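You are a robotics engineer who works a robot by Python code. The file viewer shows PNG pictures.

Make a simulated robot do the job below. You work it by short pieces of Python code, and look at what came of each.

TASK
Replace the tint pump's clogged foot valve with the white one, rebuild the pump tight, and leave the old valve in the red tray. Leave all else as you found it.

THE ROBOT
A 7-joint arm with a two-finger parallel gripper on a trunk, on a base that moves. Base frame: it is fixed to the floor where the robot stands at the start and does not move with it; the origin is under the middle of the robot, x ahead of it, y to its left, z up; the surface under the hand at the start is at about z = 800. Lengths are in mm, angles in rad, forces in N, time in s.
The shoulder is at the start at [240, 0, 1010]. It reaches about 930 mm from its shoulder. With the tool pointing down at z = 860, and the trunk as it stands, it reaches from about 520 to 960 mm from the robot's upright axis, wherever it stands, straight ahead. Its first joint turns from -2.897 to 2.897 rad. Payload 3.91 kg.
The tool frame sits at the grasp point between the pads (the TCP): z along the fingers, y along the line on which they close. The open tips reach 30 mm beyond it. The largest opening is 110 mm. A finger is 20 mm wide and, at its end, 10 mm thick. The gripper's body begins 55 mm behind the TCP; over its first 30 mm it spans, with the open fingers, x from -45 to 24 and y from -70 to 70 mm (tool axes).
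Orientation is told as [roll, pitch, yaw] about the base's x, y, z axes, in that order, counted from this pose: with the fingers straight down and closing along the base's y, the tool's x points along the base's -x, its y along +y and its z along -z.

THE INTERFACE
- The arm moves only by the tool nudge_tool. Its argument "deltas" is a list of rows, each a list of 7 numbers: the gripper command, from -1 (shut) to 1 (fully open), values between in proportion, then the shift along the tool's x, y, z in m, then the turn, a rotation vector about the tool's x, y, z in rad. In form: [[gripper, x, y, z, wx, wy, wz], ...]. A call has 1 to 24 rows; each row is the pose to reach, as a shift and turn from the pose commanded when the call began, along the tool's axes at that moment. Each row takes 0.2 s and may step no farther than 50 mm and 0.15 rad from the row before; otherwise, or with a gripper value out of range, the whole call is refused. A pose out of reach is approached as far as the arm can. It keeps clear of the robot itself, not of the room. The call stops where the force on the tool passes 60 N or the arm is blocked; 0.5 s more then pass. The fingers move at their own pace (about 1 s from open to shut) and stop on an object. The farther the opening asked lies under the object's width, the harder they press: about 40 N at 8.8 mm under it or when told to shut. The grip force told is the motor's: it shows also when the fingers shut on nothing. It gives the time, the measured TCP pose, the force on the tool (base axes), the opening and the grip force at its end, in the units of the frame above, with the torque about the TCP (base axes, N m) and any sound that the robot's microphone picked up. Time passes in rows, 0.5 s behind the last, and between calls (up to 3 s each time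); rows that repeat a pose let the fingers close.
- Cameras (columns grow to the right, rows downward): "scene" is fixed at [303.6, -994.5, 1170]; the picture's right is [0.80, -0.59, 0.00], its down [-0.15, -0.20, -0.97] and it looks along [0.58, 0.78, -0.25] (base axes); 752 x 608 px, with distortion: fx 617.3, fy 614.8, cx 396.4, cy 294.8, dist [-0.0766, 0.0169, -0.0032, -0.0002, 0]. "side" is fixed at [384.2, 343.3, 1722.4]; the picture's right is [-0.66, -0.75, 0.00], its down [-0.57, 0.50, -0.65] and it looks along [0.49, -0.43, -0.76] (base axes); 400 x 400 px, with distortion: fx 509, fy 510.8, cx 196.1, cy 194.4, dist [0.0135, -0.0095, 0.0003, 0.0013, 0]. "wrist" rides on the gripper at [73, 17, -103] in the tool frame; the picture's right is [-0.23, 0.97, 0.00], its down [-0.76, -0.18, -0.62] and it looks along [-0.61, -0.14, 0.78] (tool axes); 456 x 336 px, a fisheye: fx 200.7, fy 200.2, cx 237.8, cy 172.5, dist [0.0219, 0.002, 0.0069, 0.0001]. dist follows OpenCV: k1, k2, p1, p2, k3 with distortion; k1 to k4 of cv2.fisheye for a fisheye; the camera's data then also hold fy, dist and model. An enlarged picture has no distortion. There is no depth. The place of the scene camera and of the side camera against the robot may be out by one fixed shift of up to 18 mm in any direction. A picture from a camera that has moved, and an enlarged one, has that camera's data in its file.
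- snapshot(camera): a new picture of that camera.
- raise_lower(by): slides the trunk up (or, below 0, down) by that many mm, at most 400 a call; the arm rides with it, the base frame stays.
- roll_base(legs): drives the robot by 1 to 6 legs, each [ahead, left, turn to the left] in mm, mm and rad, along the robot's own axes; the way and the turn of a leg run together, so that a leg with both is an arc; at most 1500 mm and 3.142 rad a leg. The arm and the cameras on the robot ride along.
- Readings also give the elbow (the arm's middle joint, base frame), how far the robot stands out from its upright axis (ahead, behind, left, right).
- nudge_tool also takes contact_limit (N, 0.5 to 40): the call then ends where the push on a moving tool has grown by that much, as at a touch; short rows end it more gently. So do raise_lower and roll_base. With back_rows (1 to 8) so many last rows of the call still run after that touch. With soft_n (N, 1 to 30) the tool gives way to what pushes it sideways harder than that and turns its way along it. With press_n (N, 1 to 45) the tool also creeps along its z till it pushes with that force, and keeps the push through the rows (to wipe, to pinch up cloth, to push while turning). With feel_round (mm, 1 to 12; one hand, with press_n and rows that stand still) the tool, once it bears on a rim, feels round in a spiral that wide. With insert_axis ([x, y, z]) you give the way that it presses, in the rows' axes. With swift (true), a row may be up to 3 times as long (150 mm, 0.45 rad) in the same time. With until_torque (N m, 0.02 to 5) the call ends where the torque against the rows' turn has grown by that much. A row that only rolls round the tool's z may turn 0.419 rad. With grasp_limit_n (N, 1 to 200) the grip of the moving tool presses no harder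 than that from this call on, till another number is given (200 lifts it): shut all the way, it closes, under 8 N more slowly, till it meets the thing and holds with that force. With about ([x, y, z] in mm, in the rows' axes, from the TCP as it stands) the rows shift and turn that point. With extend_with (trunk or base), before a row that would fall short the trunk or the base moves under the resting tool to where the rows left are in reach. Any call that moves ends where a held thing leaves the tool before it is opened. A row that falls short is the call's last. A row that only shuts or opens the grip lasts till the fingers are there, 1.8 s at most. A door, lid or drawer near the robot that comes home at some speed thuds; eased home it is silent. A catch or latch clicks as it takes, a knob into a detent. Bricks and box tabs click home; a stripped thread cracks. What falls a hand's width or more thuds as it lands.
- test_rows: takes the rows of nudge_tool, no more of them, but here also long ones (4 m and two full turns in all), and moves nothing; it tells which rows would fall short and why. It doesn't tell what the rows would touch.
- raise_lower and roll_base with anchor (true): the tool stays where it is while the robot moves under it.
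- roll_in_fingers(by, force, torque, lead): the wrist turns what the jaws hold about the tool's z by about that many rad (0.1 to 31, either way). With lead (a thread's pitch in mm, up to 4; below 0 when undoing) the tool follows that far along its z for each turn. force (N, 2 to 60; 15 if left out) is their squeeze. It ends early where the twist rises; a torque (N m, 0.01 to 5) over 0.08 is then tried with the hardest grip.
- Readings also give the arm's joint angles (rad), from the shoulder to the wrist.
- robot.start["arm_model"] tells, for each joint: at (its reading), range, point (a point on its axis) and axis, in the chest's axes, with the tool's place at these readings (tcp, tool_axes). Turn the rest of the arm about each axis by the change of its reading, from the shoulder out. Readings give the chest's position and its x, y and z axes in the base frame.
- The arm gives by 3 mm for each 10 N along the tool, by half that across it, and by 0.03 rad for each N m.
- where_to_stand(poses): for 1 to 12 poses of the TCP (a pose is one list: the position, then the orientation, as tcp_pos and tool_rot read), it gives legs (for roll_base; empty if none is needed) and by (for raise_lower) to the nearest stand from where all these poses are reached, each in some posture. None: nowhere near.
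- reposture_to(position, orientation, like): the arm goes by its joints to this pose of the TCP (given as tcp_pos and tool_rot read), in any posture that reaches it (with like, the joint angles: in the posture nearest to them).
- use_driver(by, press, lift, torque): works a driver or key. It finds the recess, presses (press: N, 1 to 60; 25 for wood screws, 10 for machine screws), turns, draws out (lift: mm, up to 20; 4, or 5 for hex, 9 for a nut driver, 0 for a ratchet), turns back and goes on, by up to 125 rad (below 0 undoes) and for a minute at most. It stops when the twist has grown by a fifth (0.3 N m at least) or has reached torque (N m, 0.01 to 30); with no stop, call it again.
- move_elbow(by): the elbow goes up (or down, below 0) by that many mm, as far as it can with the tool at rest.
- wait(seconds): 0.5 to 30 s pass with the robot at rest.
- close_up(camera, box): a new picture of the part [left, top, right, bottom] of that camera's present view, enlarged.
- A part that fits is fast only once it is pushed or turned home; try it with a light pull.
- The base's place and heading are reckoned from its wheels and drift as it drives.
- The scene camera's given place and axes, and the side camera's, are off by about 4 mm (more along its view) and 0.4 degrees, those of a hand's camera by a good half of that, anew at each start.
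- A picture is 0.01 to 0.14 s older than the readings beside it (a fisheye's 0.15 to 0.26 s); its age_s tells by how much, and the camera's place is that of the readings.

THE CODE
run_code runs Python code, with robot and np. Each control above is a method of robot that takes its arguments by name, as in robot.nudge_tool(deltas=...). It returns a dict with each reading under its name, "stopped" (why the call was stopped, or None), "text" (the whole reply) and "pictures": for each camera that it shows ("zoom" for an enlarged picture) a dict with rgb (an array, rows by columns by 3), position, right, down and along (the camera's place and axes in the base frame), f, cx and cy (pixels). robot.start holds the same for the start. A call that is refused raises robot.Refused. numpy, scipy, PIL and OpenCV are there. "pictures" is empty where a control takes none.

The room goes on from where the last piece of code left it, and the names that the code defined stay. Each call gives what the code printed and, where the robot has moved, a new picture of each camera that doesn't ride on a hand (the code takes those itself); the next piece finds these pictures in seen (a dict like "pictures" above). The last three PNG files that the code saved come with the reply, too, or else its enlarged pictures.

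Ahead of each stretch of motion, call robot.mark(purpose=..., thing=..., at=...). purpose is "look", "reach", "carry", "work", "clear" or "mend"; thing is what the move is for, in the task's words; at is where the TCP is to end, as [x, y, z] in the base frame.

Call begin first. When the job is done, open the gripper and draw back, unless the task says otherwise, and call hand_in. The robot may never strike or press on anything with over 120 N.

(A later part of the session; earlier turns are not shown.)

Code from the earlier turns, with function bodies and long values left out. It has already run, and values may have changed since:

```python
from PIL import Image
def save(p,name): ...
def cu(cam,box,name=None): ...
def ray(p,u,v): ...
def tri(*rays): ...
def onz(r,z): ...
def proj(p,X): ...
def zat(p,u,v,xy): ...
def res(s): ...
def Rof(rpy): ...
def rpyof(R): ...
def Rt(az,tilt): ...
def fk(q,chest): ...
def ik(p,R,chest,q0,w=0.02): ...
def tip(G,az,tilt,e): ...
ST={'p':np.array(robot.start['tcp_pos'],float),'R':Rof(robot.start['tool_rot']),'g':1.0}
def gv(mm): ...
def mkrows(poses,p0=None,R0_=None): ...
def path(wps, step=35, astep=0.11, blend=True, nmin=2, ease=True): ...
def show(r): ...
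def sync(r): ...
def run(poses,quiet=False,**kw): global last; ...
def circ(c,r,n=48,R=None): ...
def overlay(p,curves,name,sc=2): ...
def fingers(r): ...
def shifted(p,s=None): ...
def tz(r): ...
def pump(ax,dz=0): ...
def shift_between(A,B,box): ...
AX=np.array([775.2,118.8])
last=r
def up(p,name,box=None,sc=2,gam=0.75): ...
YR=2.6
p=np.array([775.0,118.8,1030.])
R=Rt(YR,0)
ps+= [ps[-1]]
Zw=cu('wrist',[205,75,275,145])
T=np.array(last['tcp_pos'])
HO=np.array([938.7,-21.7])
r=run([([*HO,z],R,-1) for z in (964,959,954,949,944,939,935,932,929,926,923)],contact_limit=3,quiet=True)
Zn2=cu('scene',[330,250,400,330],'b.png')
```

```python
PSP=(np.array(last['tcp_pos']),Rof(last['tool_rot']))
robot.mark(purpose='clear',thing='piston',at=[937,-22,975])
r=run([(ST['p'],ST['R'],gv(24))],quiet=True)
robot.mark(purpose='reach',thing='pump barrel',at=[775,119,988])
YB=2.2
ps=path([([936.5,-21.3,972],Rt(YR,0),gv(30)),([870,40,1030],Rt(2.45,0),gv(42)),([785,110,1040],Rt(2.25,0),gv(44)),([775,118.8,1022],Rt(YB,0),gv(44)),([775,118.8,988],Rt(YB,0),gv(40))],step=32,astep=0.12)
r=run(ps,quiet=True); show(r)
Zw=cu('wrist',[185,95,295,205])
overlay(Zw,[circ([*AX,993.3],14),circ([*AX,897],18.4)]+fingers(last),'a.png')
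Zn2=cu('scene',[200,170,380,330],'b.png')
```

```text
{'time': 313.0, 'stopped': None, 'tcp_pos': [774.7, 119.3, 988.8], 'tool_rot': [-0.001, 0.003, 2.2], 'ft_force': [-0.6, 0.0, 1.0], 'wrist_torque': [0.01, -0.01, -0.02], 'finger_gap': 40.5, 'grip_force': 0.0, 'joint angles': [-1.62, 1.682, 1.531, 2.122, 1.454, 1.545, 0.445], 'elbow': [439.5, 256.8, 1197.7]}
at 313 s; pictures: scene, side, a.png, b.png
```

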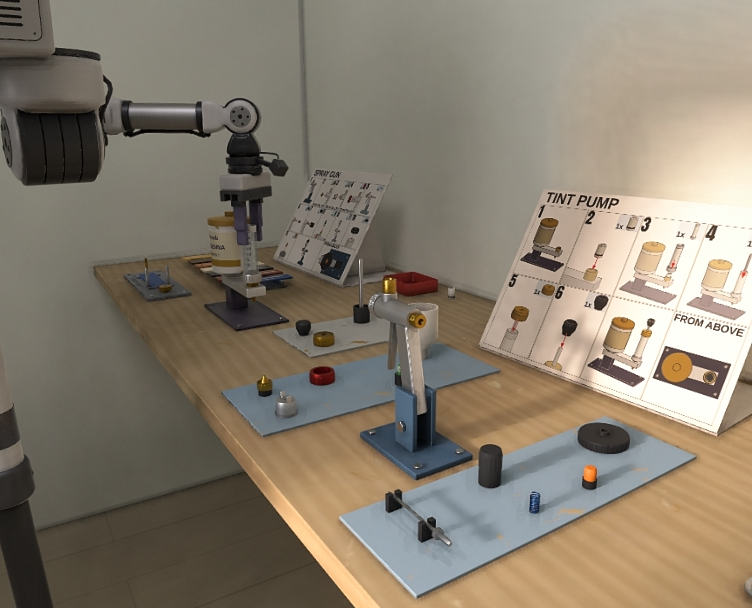

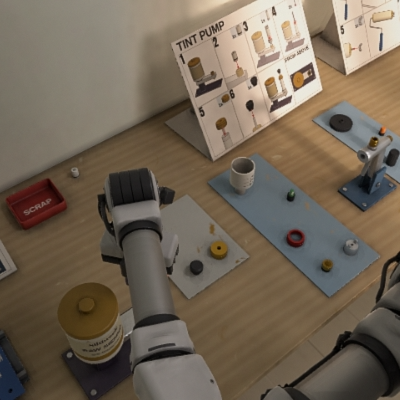

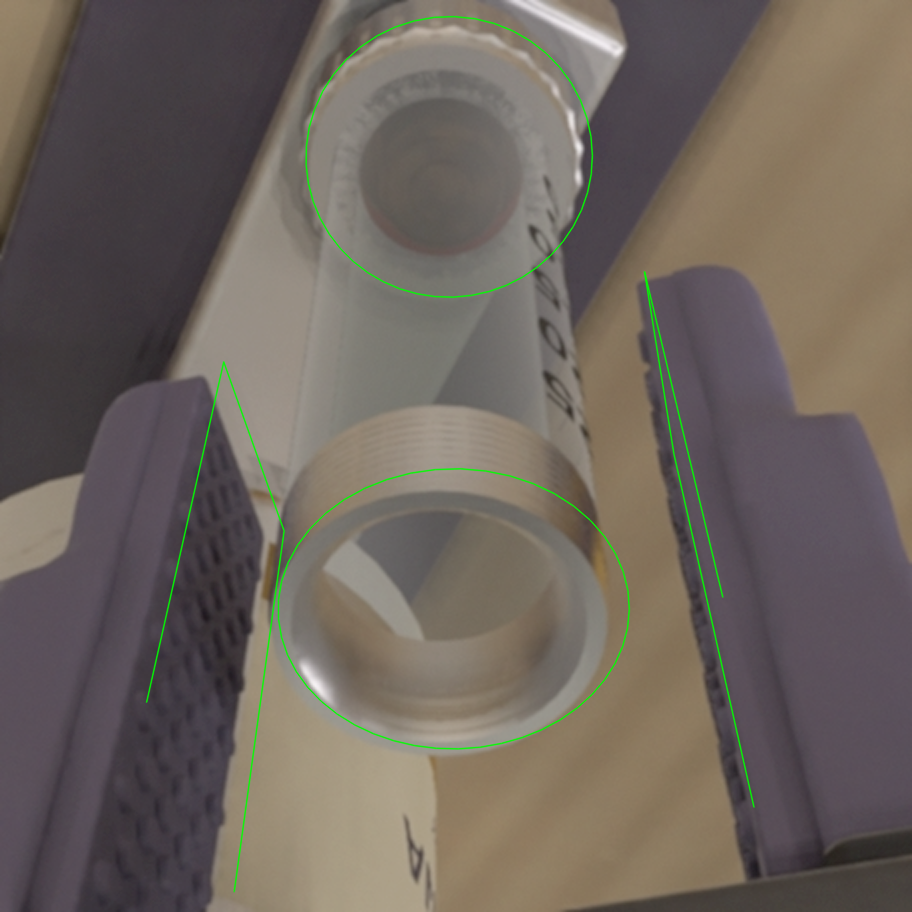

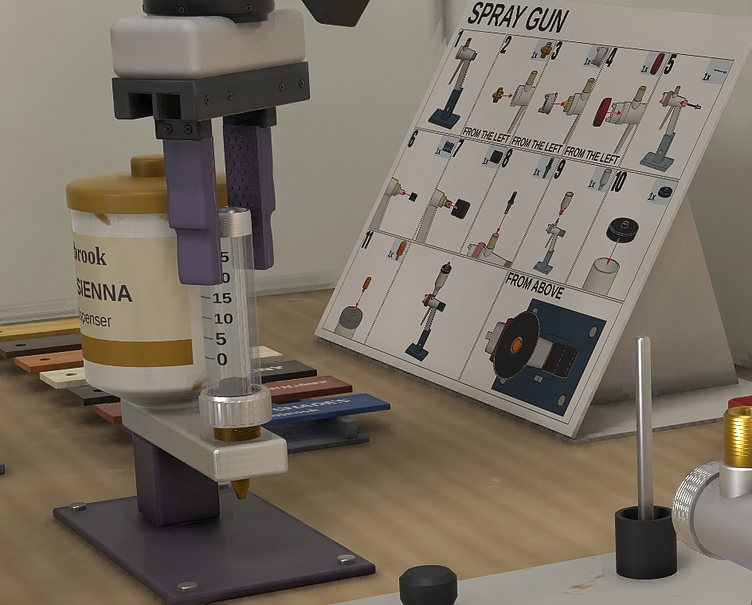

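```python
p=ST['p'].copy(); R=ST['R']
r=run([(p,R,-1)],quiet=True); show(r)
robot.mark(purpose='work',thing='pump barrel: lift off its thread',at=[775,119,998])
r=run([(p+[0,0,d],R,-1) for d in (1,2,2.5,2.5,3.5,5,7,9,9)],contact_limit=8,quiet=True); show(r)
Zn3=cu('scene',[205,220,305,300],'b.png')
```

```text
{'time': 313.8, 'stopped': None, 'tcp_pos': [774.6, 119.2, 988.9], 'tool_rot': [-0.001, 0.003, 2.2], 'ft_force': [-0.3, -0.5, 0.5], 'wrist_torque': [0.03, 0.0, 0.01], 'finger_gap': 27.0, 'grip_force': 40.3, 'joint angles': [-1.62, 1.682, 1.531, 2.122, 1.454, 1.545, 0.445], 'elbow': [439.5, 256.8, 1197.7]}
{'time': 315.8, 'stopped': None, 'tcp_pos': [776.1, 118.1, 997.1], 'tool_rot': [-0.001, 0.003, 2.2], 'ft_force': [-0.6, 0.7, -0.1], 'wrist_torque': [-0.05, -0.01, -0.01], 'finger_gap': 27.0, 'grip_force': 39.8, 'joint angles': [-1.621, 1.693, 1.513, 2.121, 1.436, 1.553, 0.447], 'elbow': [438.9, 257.6, 1204.5]}
at 316 s; pictures: scene, side, b.png
```

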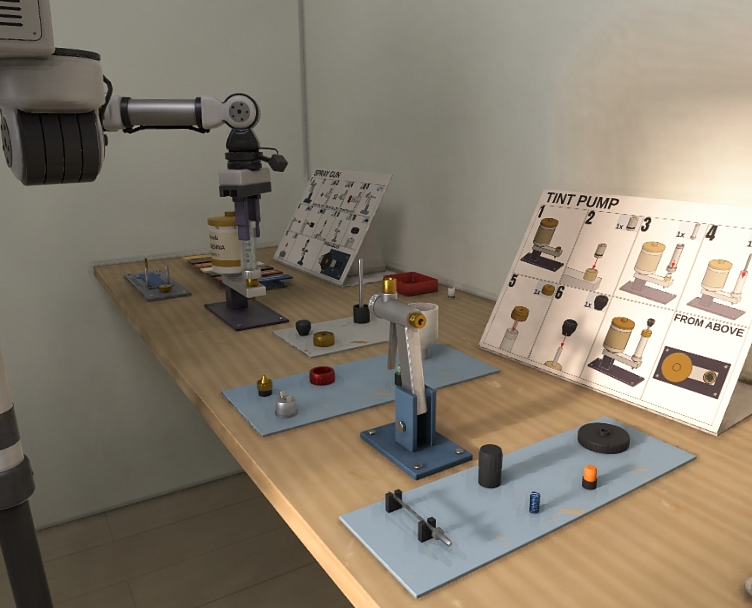

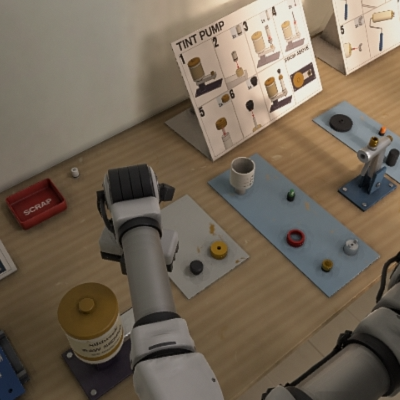

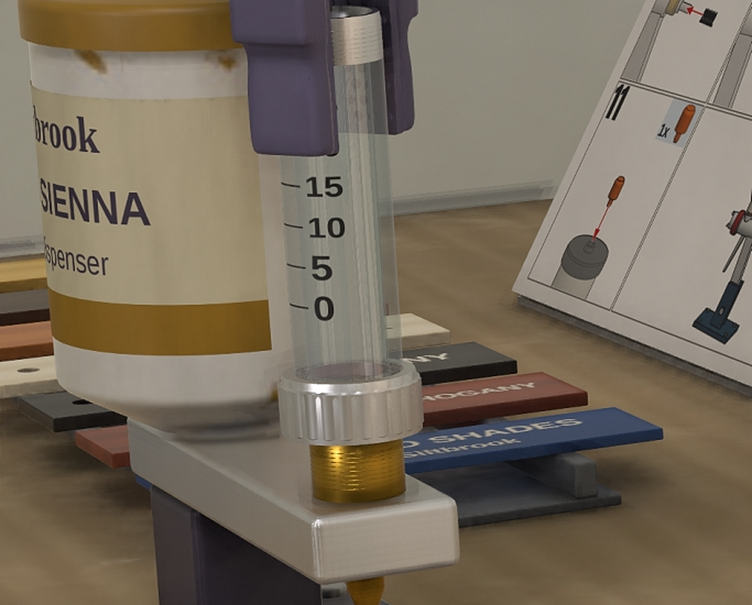

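```python
BP=np.array([880.,-80.])
robot.mark(purpose='carry',thing='pump barrel, to the mat',at=[880,-80,911])
p=ST['p'].copy(); R=ST['R']
ps=[(p+[-0.4,0.3,d],R,-1) for d in (5,13,22,31)]
ST0=dict(ST); ST['p']=ps[-1][0]
ps+=path([([800,65,1030],R,-1),([865,-55,975],Rt(YB-0.2,0),-1),([*BP,918],Rt(YB-0.3,0),-1)],step=34)
ST.update(ST0)
r=run(ps,quiet=True); show(r)
r=run([([*BP,z],ST['R'],-1) for z in (915,912.5,910,907.5,905)],contact_limit=2.5,quiet=True)
BPP=(np.array(last['tcp_pos']),Rof(last['tool_rot']))
Zv=cu('scene',[222,250,282,310],'a.png')
Zn2=cu('scene',[290,240,400,370],'b.png')
```

```text
{'time': 319.0, 'stopped': None, 'tcp_pos': [880.1, -80.5, 918.3], 'tool_rot': [0.002, -0.001, 1.901], 'ft_force': [0.0, -0.1, -0.6], 'wrist_torque': [0.0, -0.01, 0.03], 'finger_gap': 27.0, 'grip_force': 40.3, 'joint angles': [-1.014, 1.63, 1.696, 1.97, 1.564, 1.435, 0.293], 'elbow': [644.0, 186.5, 1172.0]}
time: 320.5
tcp_pos: [881.1, -81.1, 910.0]
tool_rot: [0.0, 0.0, 1.902]
ft_force: [0.1, 0.1, -0.6]
wrist_torque: [0.0, -0.03, 0.0]
finger_gap: 27.0
grip_force: 40.2
joint angles: [-1.014, 1.621, 1.7, 1.972, 1.574, 1.433, 0.29]
elbow: [648.3, 188.1, 1165.0]
joints allow a turn about the tool's z of: [2.618, -3.316]
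trunk travel left (down, up): [-667.0, 16.0]
robot x, y, heading: [186.8, -100.7, 0.008]
stands out: [755.0, 340.0, 357.0, 340.0]
chest position: [326.5, -101.2, 1149.8]
chest axes: [[1.0, 0.0058, 0.0001], [-0.0058, 1.0, 0.0], [-0.0001, 0.0, 1.0]]
stopped in row 5: the force on the tool changed by as much as was asked; the commanded pose now lies on the row's line, as far along as the tool got
at 321 s; pictures: scene, side, a.png, b.png
```

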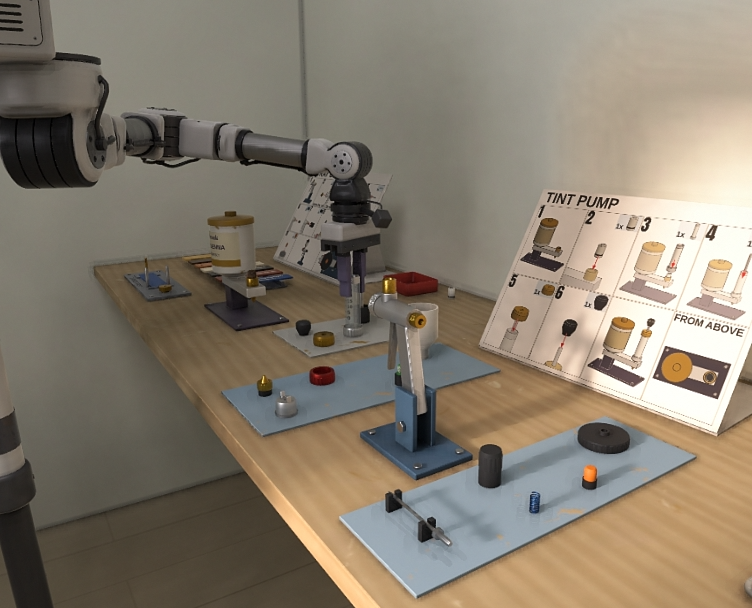

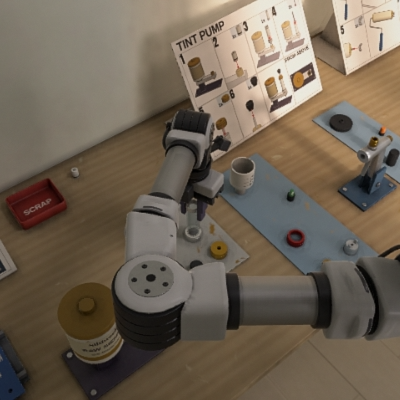

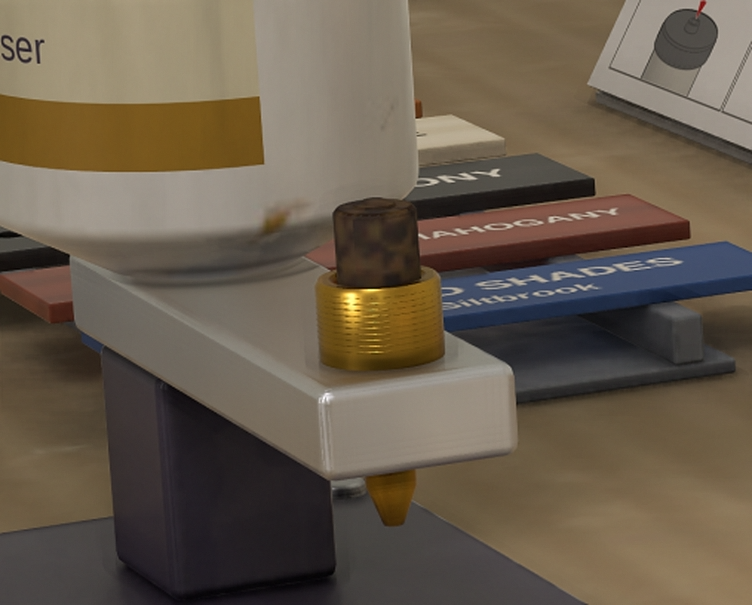

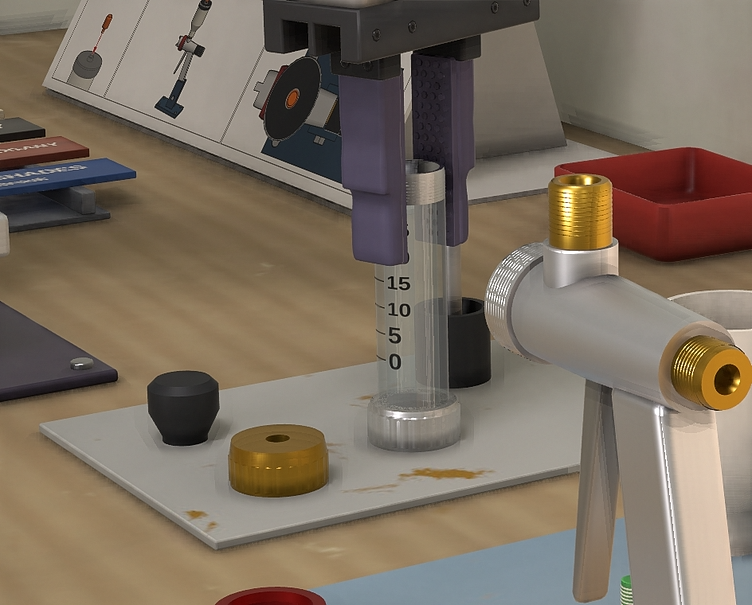

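```python
Zvs=shifted(Zv)
for n,u,v in [('valve top',374,207),('boss top',378,277),('boss bot',382,356)]: print(n,zat(Zvs,u,v,[772.3,119.4]))
AV,TV=0.95,0.45
def vpose(xy,z,az,e=25,fw=3.0):
    d=np.array([np.cos(az),np.sin(az)])
    return tip([*(np.array(xy)+fw*d),z],az,TV,e)
ps=[(*vpose(AX,900.5,AV,60),0),(*vpose(AX,900.5,AV),0),(*vpose(AX,935,AV),0),(*vpose([900,90],960,0.6),0),(*vpose([1168,122],870,0.25),0),(*vpose([1168,122],825,0.25),0),(*vpose([1168,122],870,0.25),0),(*vpose([1203,14],860,0.15),0),(*vpose([1203,14],821,0.15),0)]
print(robot.test_rows(deltas=mkrows(ps))['text'])
robot.mark(purpose='clear',thing='pump barrel',at=[881,-81,957])
r=run([(ST['p'],ST['R'],gv(40))],quiet=True)
robot.mark(purpose='reach',thing='clogged foot valve',at=vpose(AX,900.5,AV)[0].round().tolist())
pp,Rp=vpose(AX,900.5,AV,52)
ps=path([([880.5,-80.5,952],Rt(1.88,0),gv(42)),([830,10,985],Rt(1.4,0.22),gv(38)),(vpose(AX,900.5,AV,75)[0],Rt(1.0,0.43),gv(34)),(pp,Rp,gv(32))],step=30,astep=0.11); ps+=[ps[-1]]
r=run(ps,quiet=True); show(r)
Zw=cu('wrist',[195,85,285,175])
overlay(Zw,[circ([*AX,903.5],7.5),circ([*AX,889.5],12),circ([*AX,889.5],8),circ([*AX,874],12)]+fingers(last),'a.png')
Zs=shifted(cu('scene',[212,230,292,310]))
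overlay(Zs,[circ([*AX,903.5],7.5),circ([*AX,889.5],12)]+fingers(last),'b.png',1)
```

```text
valve top [773.2 119.  903.7]
boss top [773.2 119.  889.8]
boss bot [773.  119.1 873.9]
every row is in reach
{'time': 324.7, 'stopped': None, 'tcp_pos': [762.6, 103.0, 948.1], 'tool_rot': [-0.002, -0.452, 0.945], 'ft_force': [-1.1, 0.0, 0.2], 'wrist_torque': [0.0, 0.01, -0.01], 'finger_gap': 32.4, 'grip_force': 0.1, 'joint angles': [-1.616, 1.81, 1.733, 2.443, 1.99, 1.386, 1.29], 'elbow': [443.2, 253.7, 1234.6]}
at 325 s; pictures: scene, side, a.png, b.png
```

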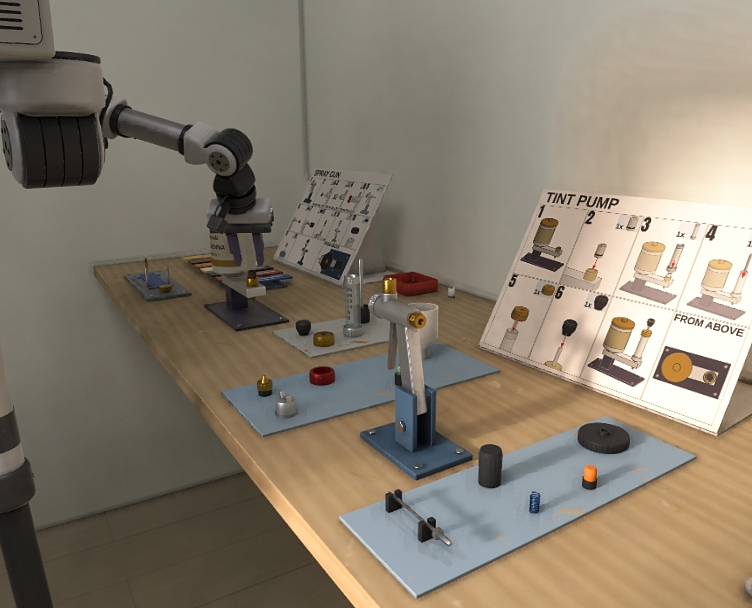

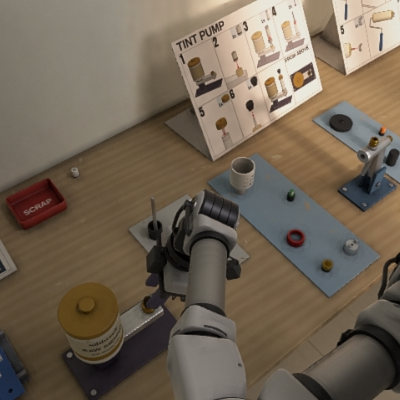

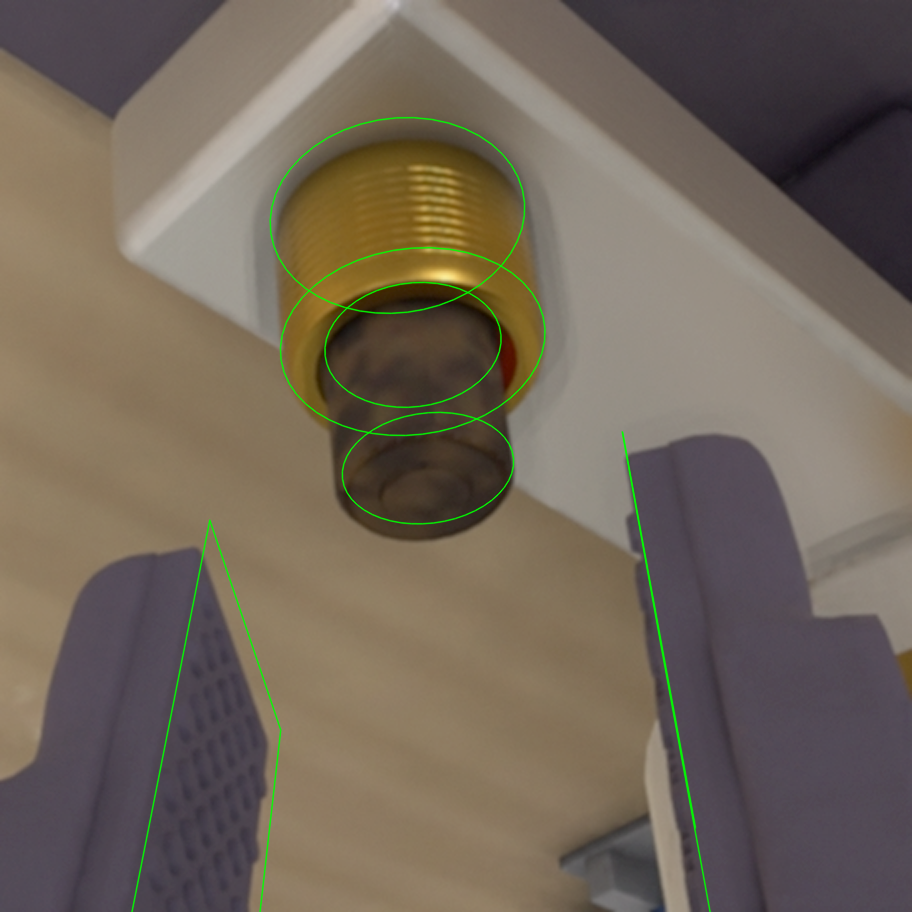

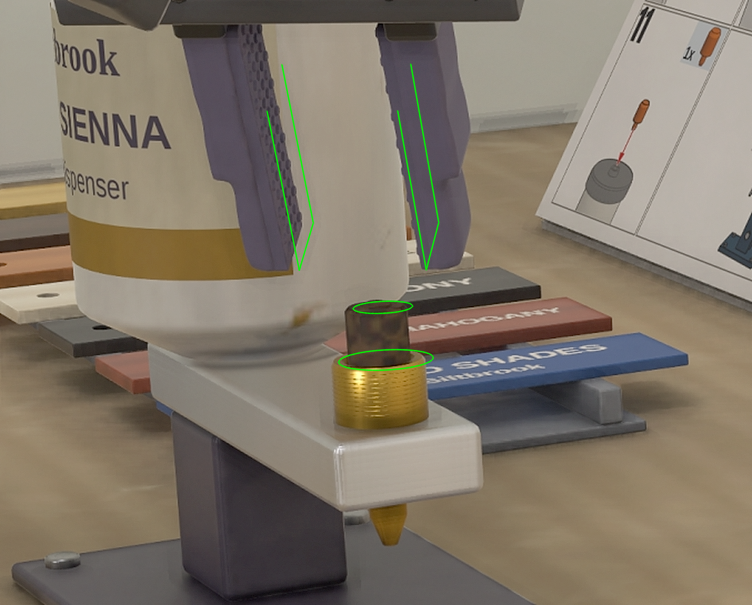

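```python
sync(last)
pg,Rg=vpose(AX,900.5,AV)
r=run(path([(pg,Rg,gv(25))],step=14),quiet=True); show(r)
r=run([(pg,Rg,-1)],quiet=True); show(r)
VG=(np.array(last['tcp_pos']),Rof(last['tool_rot']))
Zw0=cu('wrist',[200,105,280,185],'a.png')
robot.mark(purpose='work',thing='clogged foot valve: pull out',at=(pg+[0,0,20]).round().tolist())
r=run([(pg+[0,0,d],Rg,-1) for d in (1.5,3,4.5,6,8,10,13,16,19,19)],contact_limit=35,quiet=True); print(r['text'])
Zw1=cu('wrist',[200,105,280,185],'c.png')
Zs=cu('scene',[222,240,282,300],'b.png')
```

```text
{'time': 326.5, 'stopped': None, 'tcp_pos': [772.5, 111.8, 922.1], 'tool_rot': [-0.002, -0.45, 0.955], 'ft_force': [0.4, -0.2, -0.2], 'wrist_torque': [0.0, 0.01, -0.01], 'finger_gap': 25.5, 'grip_force': 0.1, 'joint angles': [-1.592, 1.777, 1.808, 2.395, 2.058, 1.36, 1.288], 'elbow': [453.5, 254.7, 1217.7]}
{'time': 327.0, 'stopped': None, 'tcp_pos': [772.3, 112.1, 922.2], 'tool_rot': [0.0, -0.451, 0.955], 'ft_force': [-1.0, 0.6, -0.1], 'wrist_torque': [0.0, 0.07, 0.02], 'finger_gap': 14.7, 'grip_force': 40.2, 'joint angles': [-1.592, 1.777, 1.808, 2.395, 2.058, 1.36, 1.288], 'elbow': [453.5, 254.7, 1217.7]}
time: 329.4
tcp_pos: [772.9, 112.9, 941.6]
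tool_rot: [-0.002, -0.45, 0.955]
ft_force: [-0.1, -0.9, -0.5]
wrist_torque: [-0.03, -0.01, -0.04]
finger_gap: 14.7
grip_force: 39.8
joint angles: [-1.609, 1.803, 1.747, 2.402, 1.995, 1.372, 1.314]
elbow: [446.3, 253.2, 1226.7]
joints allow a turn about the tool's z of: [1.047, -4.712]
trunk travel left (down, up): [-667.0, 16.0]
robot x, y, heading: [186.8, -100.6, 0.008]
stands out: [631.0, 340.0, 427.0, 340.0]
chest position: [326.8, -100.5, 1150.7]
chest axes: [[1.0, 0.0058, -0.0001], [-0.0058, 1.0, 0.0], [0.0001, 0.0, 1.0]]
at 329 s; pictures: scene, side, a.png, c.png, b.png
```

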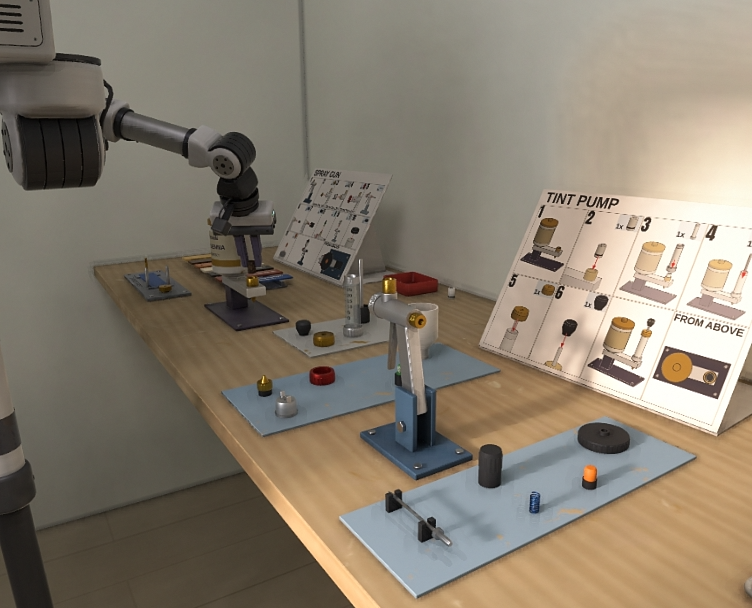

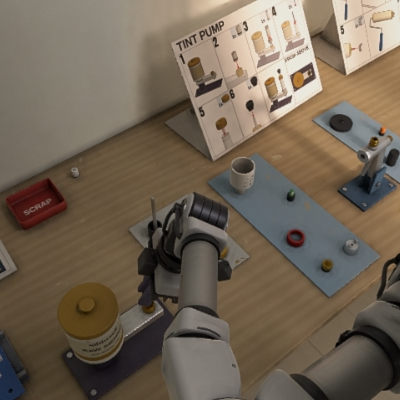

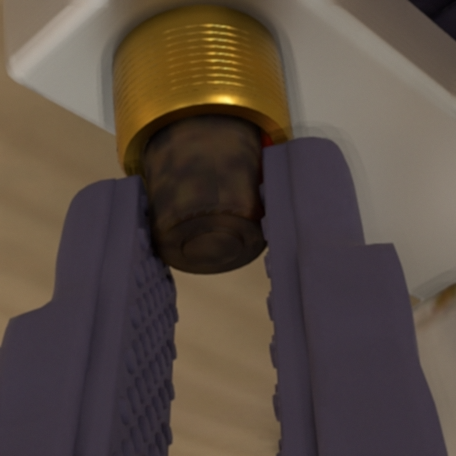

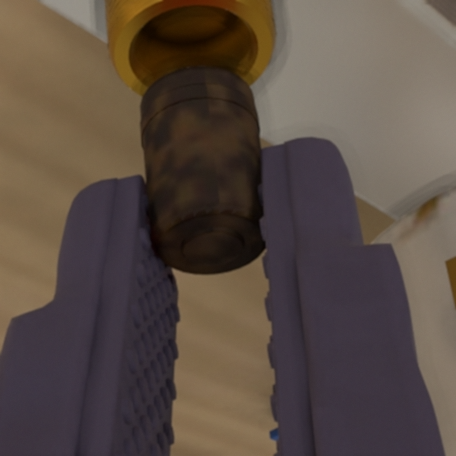

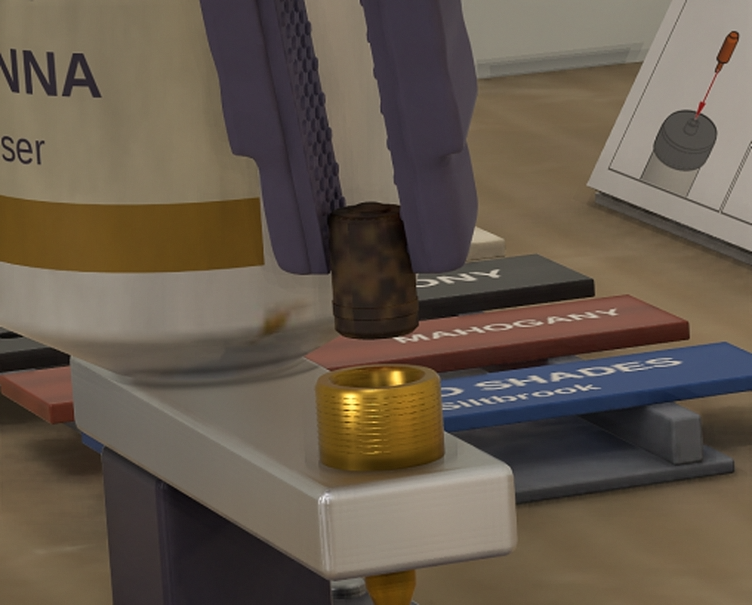

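```python
sync(last)
TR=np.array([1172.,125.])
robot.mark(purpose='carry',thing='old valve, to the red tray',at=vpose(TR,824,0.25)[0].round().tolist())
wp=[(*vpose(AX+[12,-8],940,AV),-1),(*vpose([880,95],950,0.72),-1),(*vpose([1080,115],915,0.35),-1),(*vpose(TR+[-6,-1],872,0.25),-1),(*vpose(TR,850,0.25),-1)]
ps=path(wp,step=36); ps+=[ps[-1]]
r=run(ps,quiet=True); show(r)
W=robot.snapshot(camera='wrist')['pictures']['wrist']; up(W,'a.png')
Zs=cu('scene',[370,220,480,310],'b.png')
```

```text
{'time': 332.8, 'stopped': None, 'tcp_pos': [1162.1, 124.2, 869.3], 'tool_rot': [0.002, -0.447, 0.252], 'ft_force': [-0.5, 0.6, -0.4], 'wrist_torque': [0.01, 0.0, -0.01], 'finger_gap': 14.7, 'grip_force': 39.3, 'joint angles': [-0.707, 1.485, 1.73, 0.829, 1.719, 0.984, 2.698], 'elbow': [719.9, 107.8, 1116.5]}
at 333 s; pictures: scene, side, a.png, b.png
```

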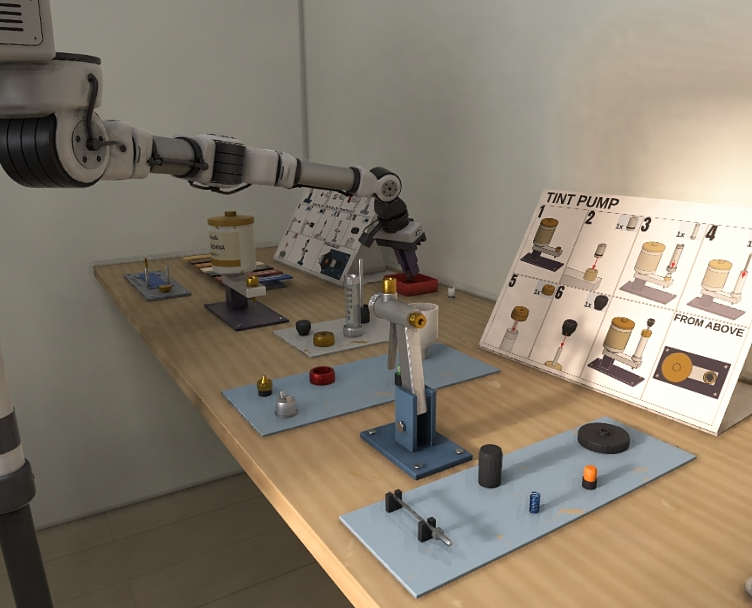

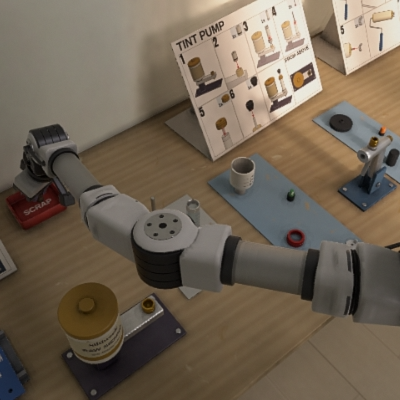

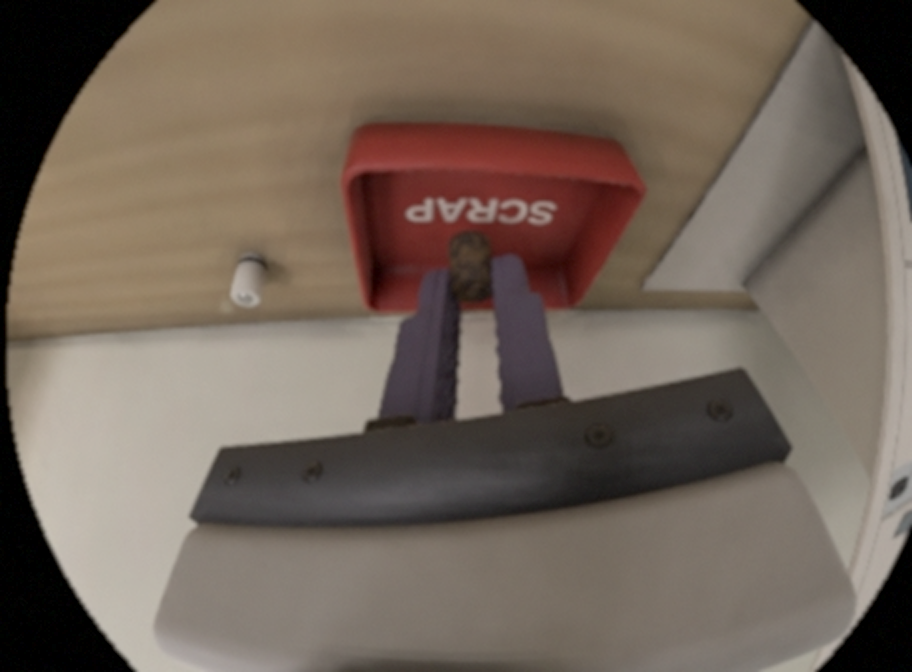

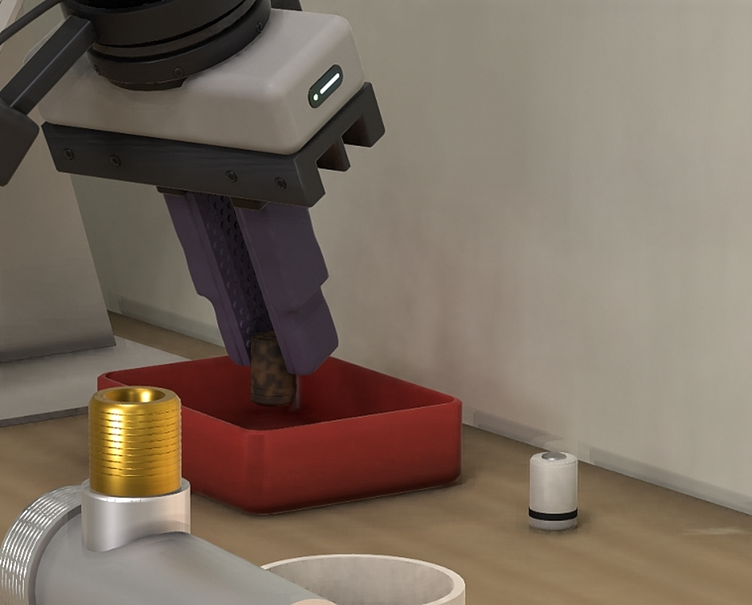

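```python
Znv=cu('wrist',[100,115,150,165],'c.png')
sync(last)
r=run([(*vpose(TR,z,0.25),-1) for z in (843,836,830)],quiet=True)
r=run([(*vpose(TR,z,0.25),-1) for z in (827,824.5,822,819.5,817)],contact_limit=2.5,quiet=True)
NV=np.array([1203.,14.5])
overlay(Znv,[circ([*NV,801],8),circ([*NV,824.5],7.5)],'a.png')
Zs=shifted(cu('scene',[370,220,480,310]))
overlay(Zs,[circ([*NV,801],8),circ([*NV,824.5],7.5)]+fingers(last),'b.png',1)
```

```text
time: 335.3
tcp_pos: [1163.9, 122.9, 846.8]
tool_rot: [0.002, -0.447, 0.252]
ft_force: [-0.1, -0.1, 0.5]
wrist_torque: [0.01, -0.02, 0.0]
finger_gap: 14.7
grip_force: 39.9
joint angles: [-0.681, 1.45, 1.738, 0.78, 1.724, 0.953, 2.712]
elbow: [723.5, 101.9, 1103.3]
joints allow a turn about the tool's z of: [0.175, -5.76]
trunk travel left (down, up): [-667.0, 16.0]
robot x, y, heading: [186.8, -100.7, 0.008]
stands out: [1005.0, 340.0, 340.0, 340.0]
chest position: [326.6, -100.7, 1150.8]
chest axes: [[1.0, 0.0058, 0.0001], [-0.0058, 1.0, 0.0], [-0.0001, 0.0, 1.0]]
stopped in row 5: the force on the tool changed by as much as was asked; the commanded pose now lies on the row's line, as far along as the tool got
at 335 s; pictures: scene, side, c.png, a.png, b.png
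```

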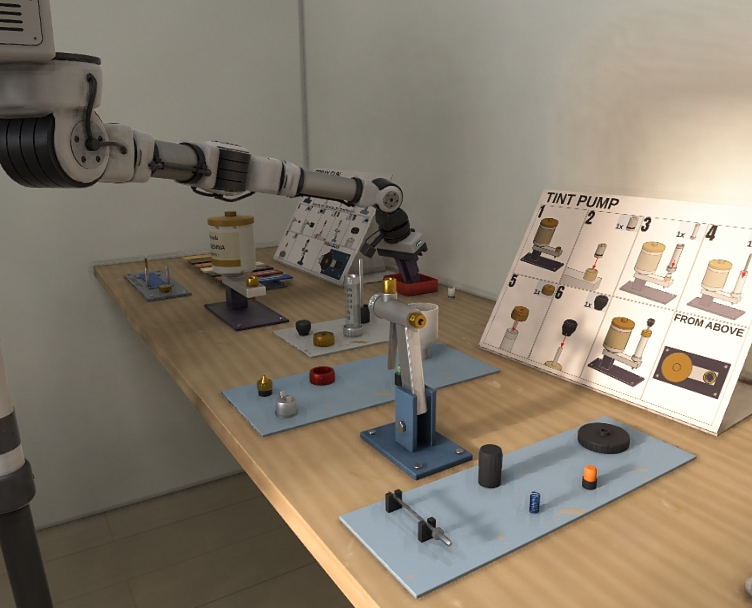

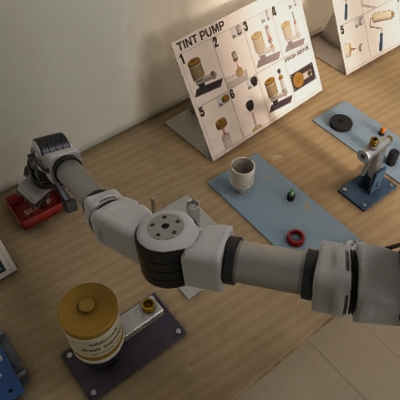

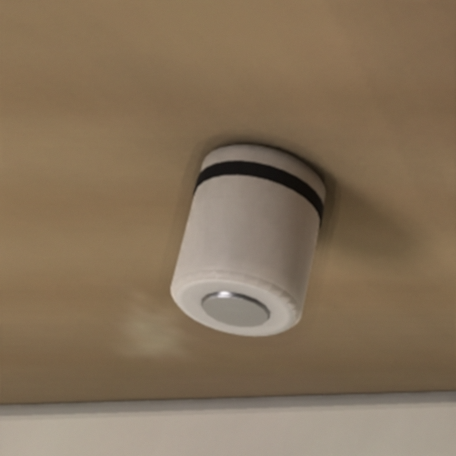

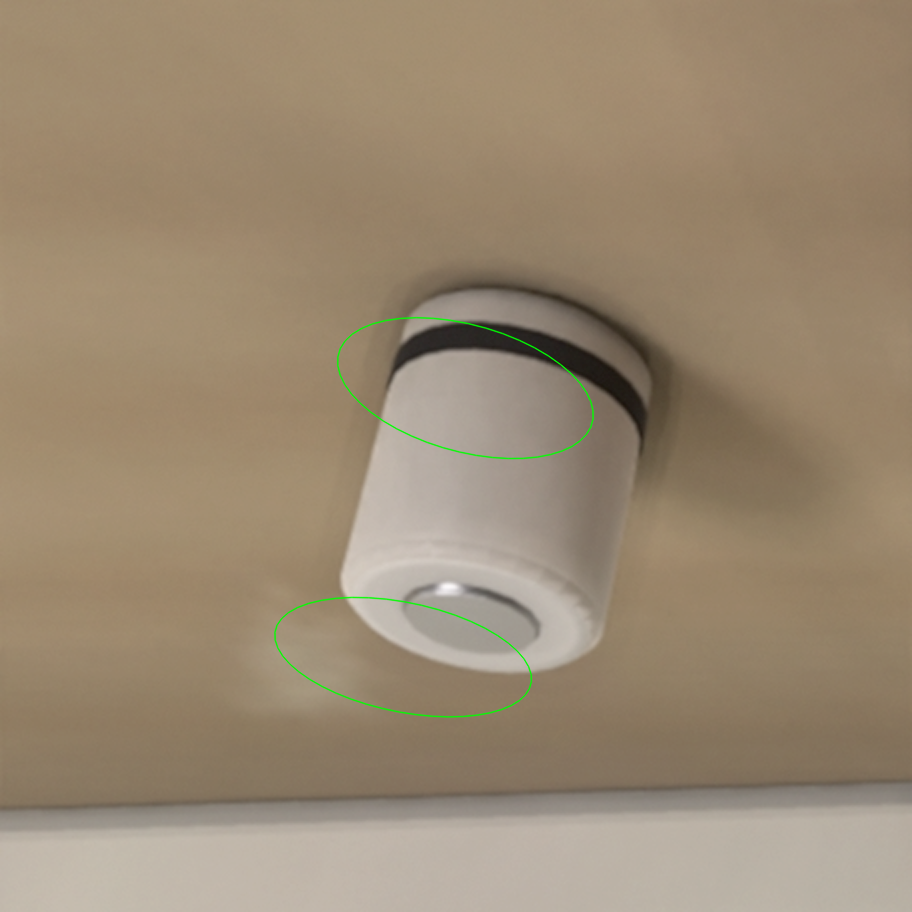

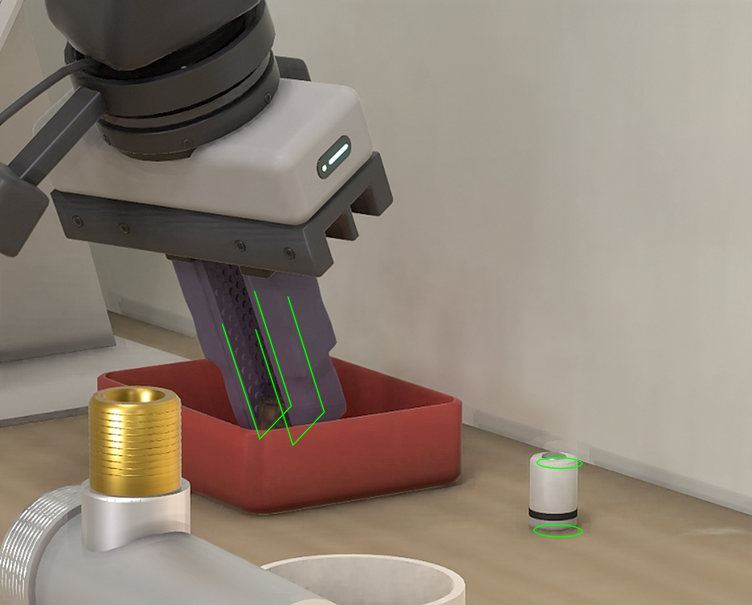

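```python
X=onz(ray(Znv,236,310),824.5); print(X)
NV=np.array([1200.,18.]); AN=0.22
robot.mark(purpose='clear',thing='old valve',at=vpose(TR,856,0.25)[0].round().tolist())
r=run([(ST['p'],ST['R'],gv(28))],quiet=True)
robot.mark(purpose='reach',thing='white foot valve',at=vpose(NV,821.5,AN)[0].round().tolist())
wp=[(*vpose(TR+[-5,-2],856,0.25),gv(30)),(*vpose([1178,70],868,0.24),gv(32)),(*vpose(NV,821.5,AN,52),gv(32))]
ps=path(wp,step=26); ps+=[ps[-1]]
r=run(ps,quiet=True); show(r)
Zw=cu('wrist',[195,85,285,175])
overlay(Zw,[circ([*NV,801],8),circ([*NV,824.5],7.5)]+fingers(last),'a.png')
Zs=shifted(cu('scene',[390,230,490,310]))
overlay(Zs,[circ([*NV,801],8),circ([*NV,824.5],7.5)]+fingers(last),'b.png',1)
Zd=cu('side',[0,150,100,250],'c.png')
```

```text
[1199.    21.   824.5]
{'time': 338.4, 'stopped': None, 'tcp_pos': [1181.7, 11.5, 869.2], 'tool_rot': [0.002, -0.454, 0.211], 'ft_force': [-0.2, 0.8, 0.1], 'wrist_torque': [-0.01, 0.0, 0.02], 'finger_gap': 31.8, 'grip_force': 0.0, 'joint angles': [-0.565, 1.499, 1.761, 0.876, 1.765, 0.995, 2.524], 'elbow': [748.1, 62.8, 1119.8]}
at 338 s; pictures: scene, side, a.png, b.png, c.png
```

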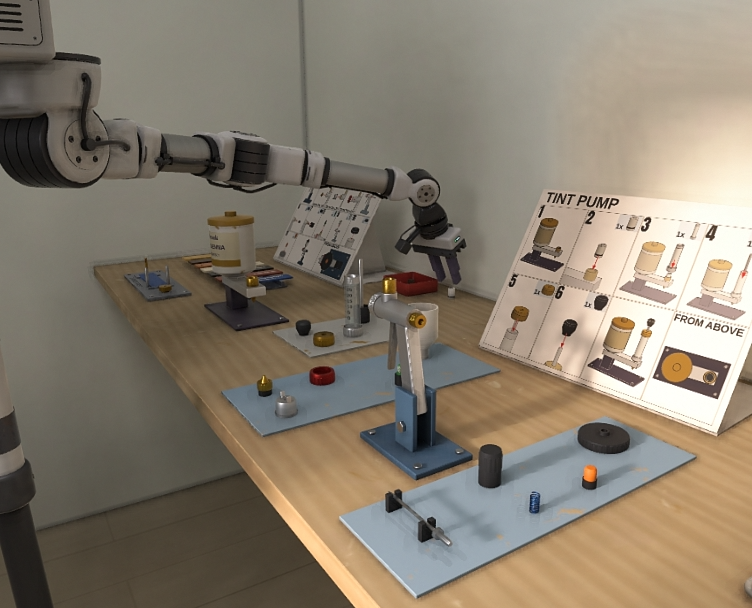

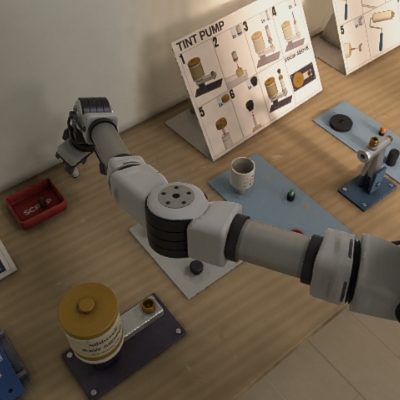

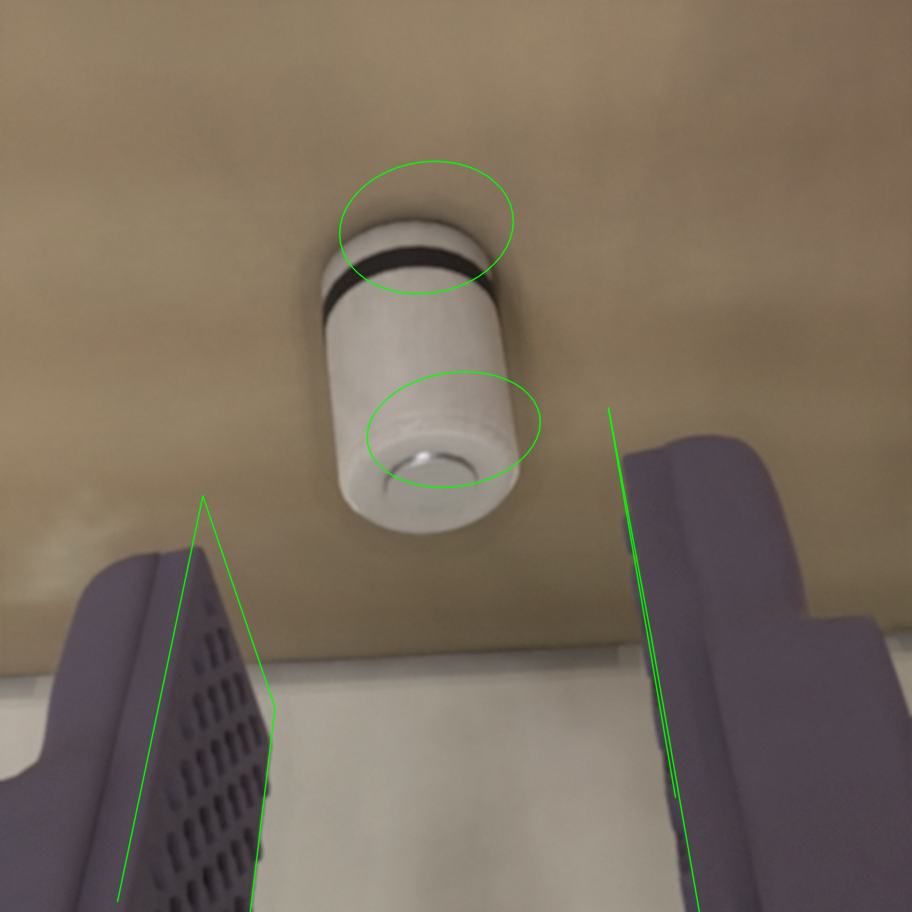

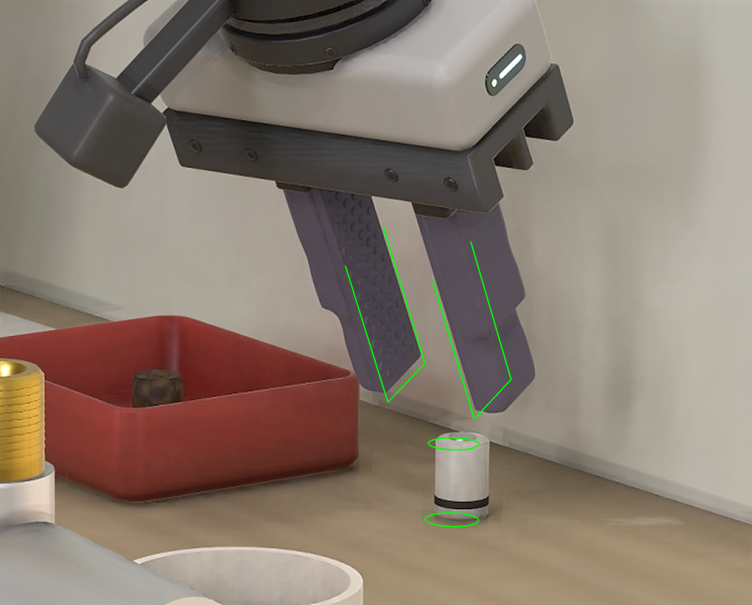

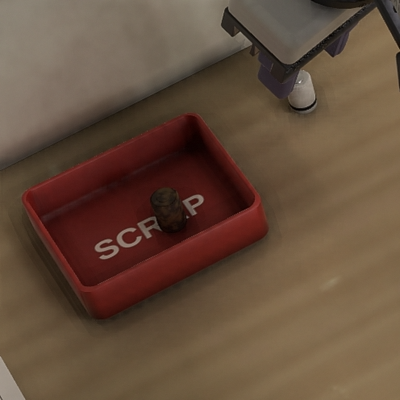

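```python
w0=robot.start['pictures']['wrist']; Rs=Rof(robot.start['tool_rot']); ps0=np.array(robot.start['tcp_pos'])
def camR(p): return np.stack([p['right'],p['down'],p['along']],1)
CT=Rs.T@camR(w0); CP_=Rs.T@(np.array(w0['position'])-ps0)
def toolof(p):
    R=camR(p)@CT.T; U,_,Vt=np.linalg.svd(R); R=U@Vt
    return np.array(p['position'])-R@CP_, R
def wfix(p):
    q=dict(p); q['position']=np.array(p['position'])+0.5*np.array(p['right'])-1.55*np.array(p['down']); return q
t,Rr=toolof(Zw); print(t.round(1),rpyof(Rr).round(3))
print(onz(ray(wfix(Zw),214.7,240.5),824.5), onz(ray(wfix(Znv),236,310),824.5), tri(ray(wfix(Zw),214.7,240.5),ray(wfix(Znv),236,310)))
Zw2=cu('wrist',[195,85,285,175]); t,Rr=toolof(Zw2); print(t.round(1),rpyof(Rr).round(3))
NVt=onz(ray(wfix(Zw),214.7,240.5),824.5)[:2]
overlay(wfix(Zw2),[circ([*NVt,801],8),circ([*NVt,824.5],7.5)]+fingers({'tcp_pos':t,'tool_rot':rpyof(Rr),'finger_gap':32}),'a.png')
```

```text
[1183.4   10.8  870. ] [ 0.002 -0.454  0.211]
[1204.2   16.5  824.5] [1196.4   22.7  824.5] (array([1207.6,   16.7,  819.1]), [2.1, 2.1])
[1183.4   10.8  870. ] [ 0.002 -0.454  0.211]
at 338 s; pictures: a.png
```

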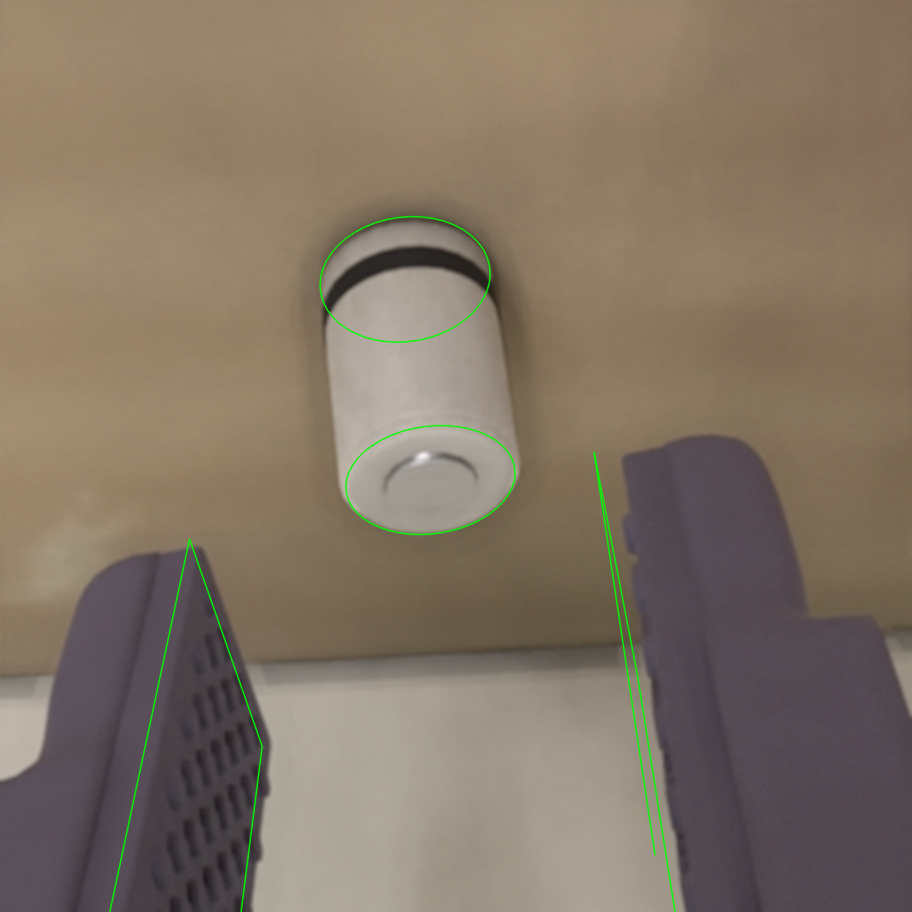

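```python
R=ST['R']; p=ST['p']+R@np.array([0.2,-0.6,28.3])
r=run(path([(p,R,gv(25))],step=14),quiet=True); show(r)
r=run([(p,R,-1),(p,R,-1)],quiet=True); show(r)
Zw3=cu('wrist',[200,105,280,185])
Image.fromarray(np.hstack([Zw1['rgb'],Zw3['rgb']]).astype(np.uint8)).save('a.png')
Zs=cu('scene',[420,255,480,310],'b.png')
```

```text
{'time': 340.2, 'stopped': None, 'tcp_pos': [1192.6, 14.2, 843.9], 'tool_rot': [0.001, -0.449, 0.211], 'ft_force': [0.5, 0.3, 0.6], 'wrist_torque': [-0.02, 0.01, 0.0], 'finger_gap': 29.8, 'grip_force': 0.0, 'joint angles': [-0.503, 1.45, 1.756, 0.738, 1.749, 0.96, 2.599], 'elbow': [754.0, 43.1, 1104.2]}
{'time': 341.0, 'stopped': None, 'tcp_pos': [1192.6, 14.1, 844.1], 'tool_rot': [0.001, -0.451, 0.211], 'ft_force': [-0.9, -0.8, -0.2], 'wrist_torque': [-0.03, 0.01, 0.03], 'finger_gap': 14.6, 'grip_force': 39.5, 'joint angles': [-0.503, 1.45, 1.756, 0.738, 1.747, 0.96, 2.599], 'elbow': [754.7, 45.8, 1101.1]}
at 341 s; pictures: scene, side, a.png, b.png
```

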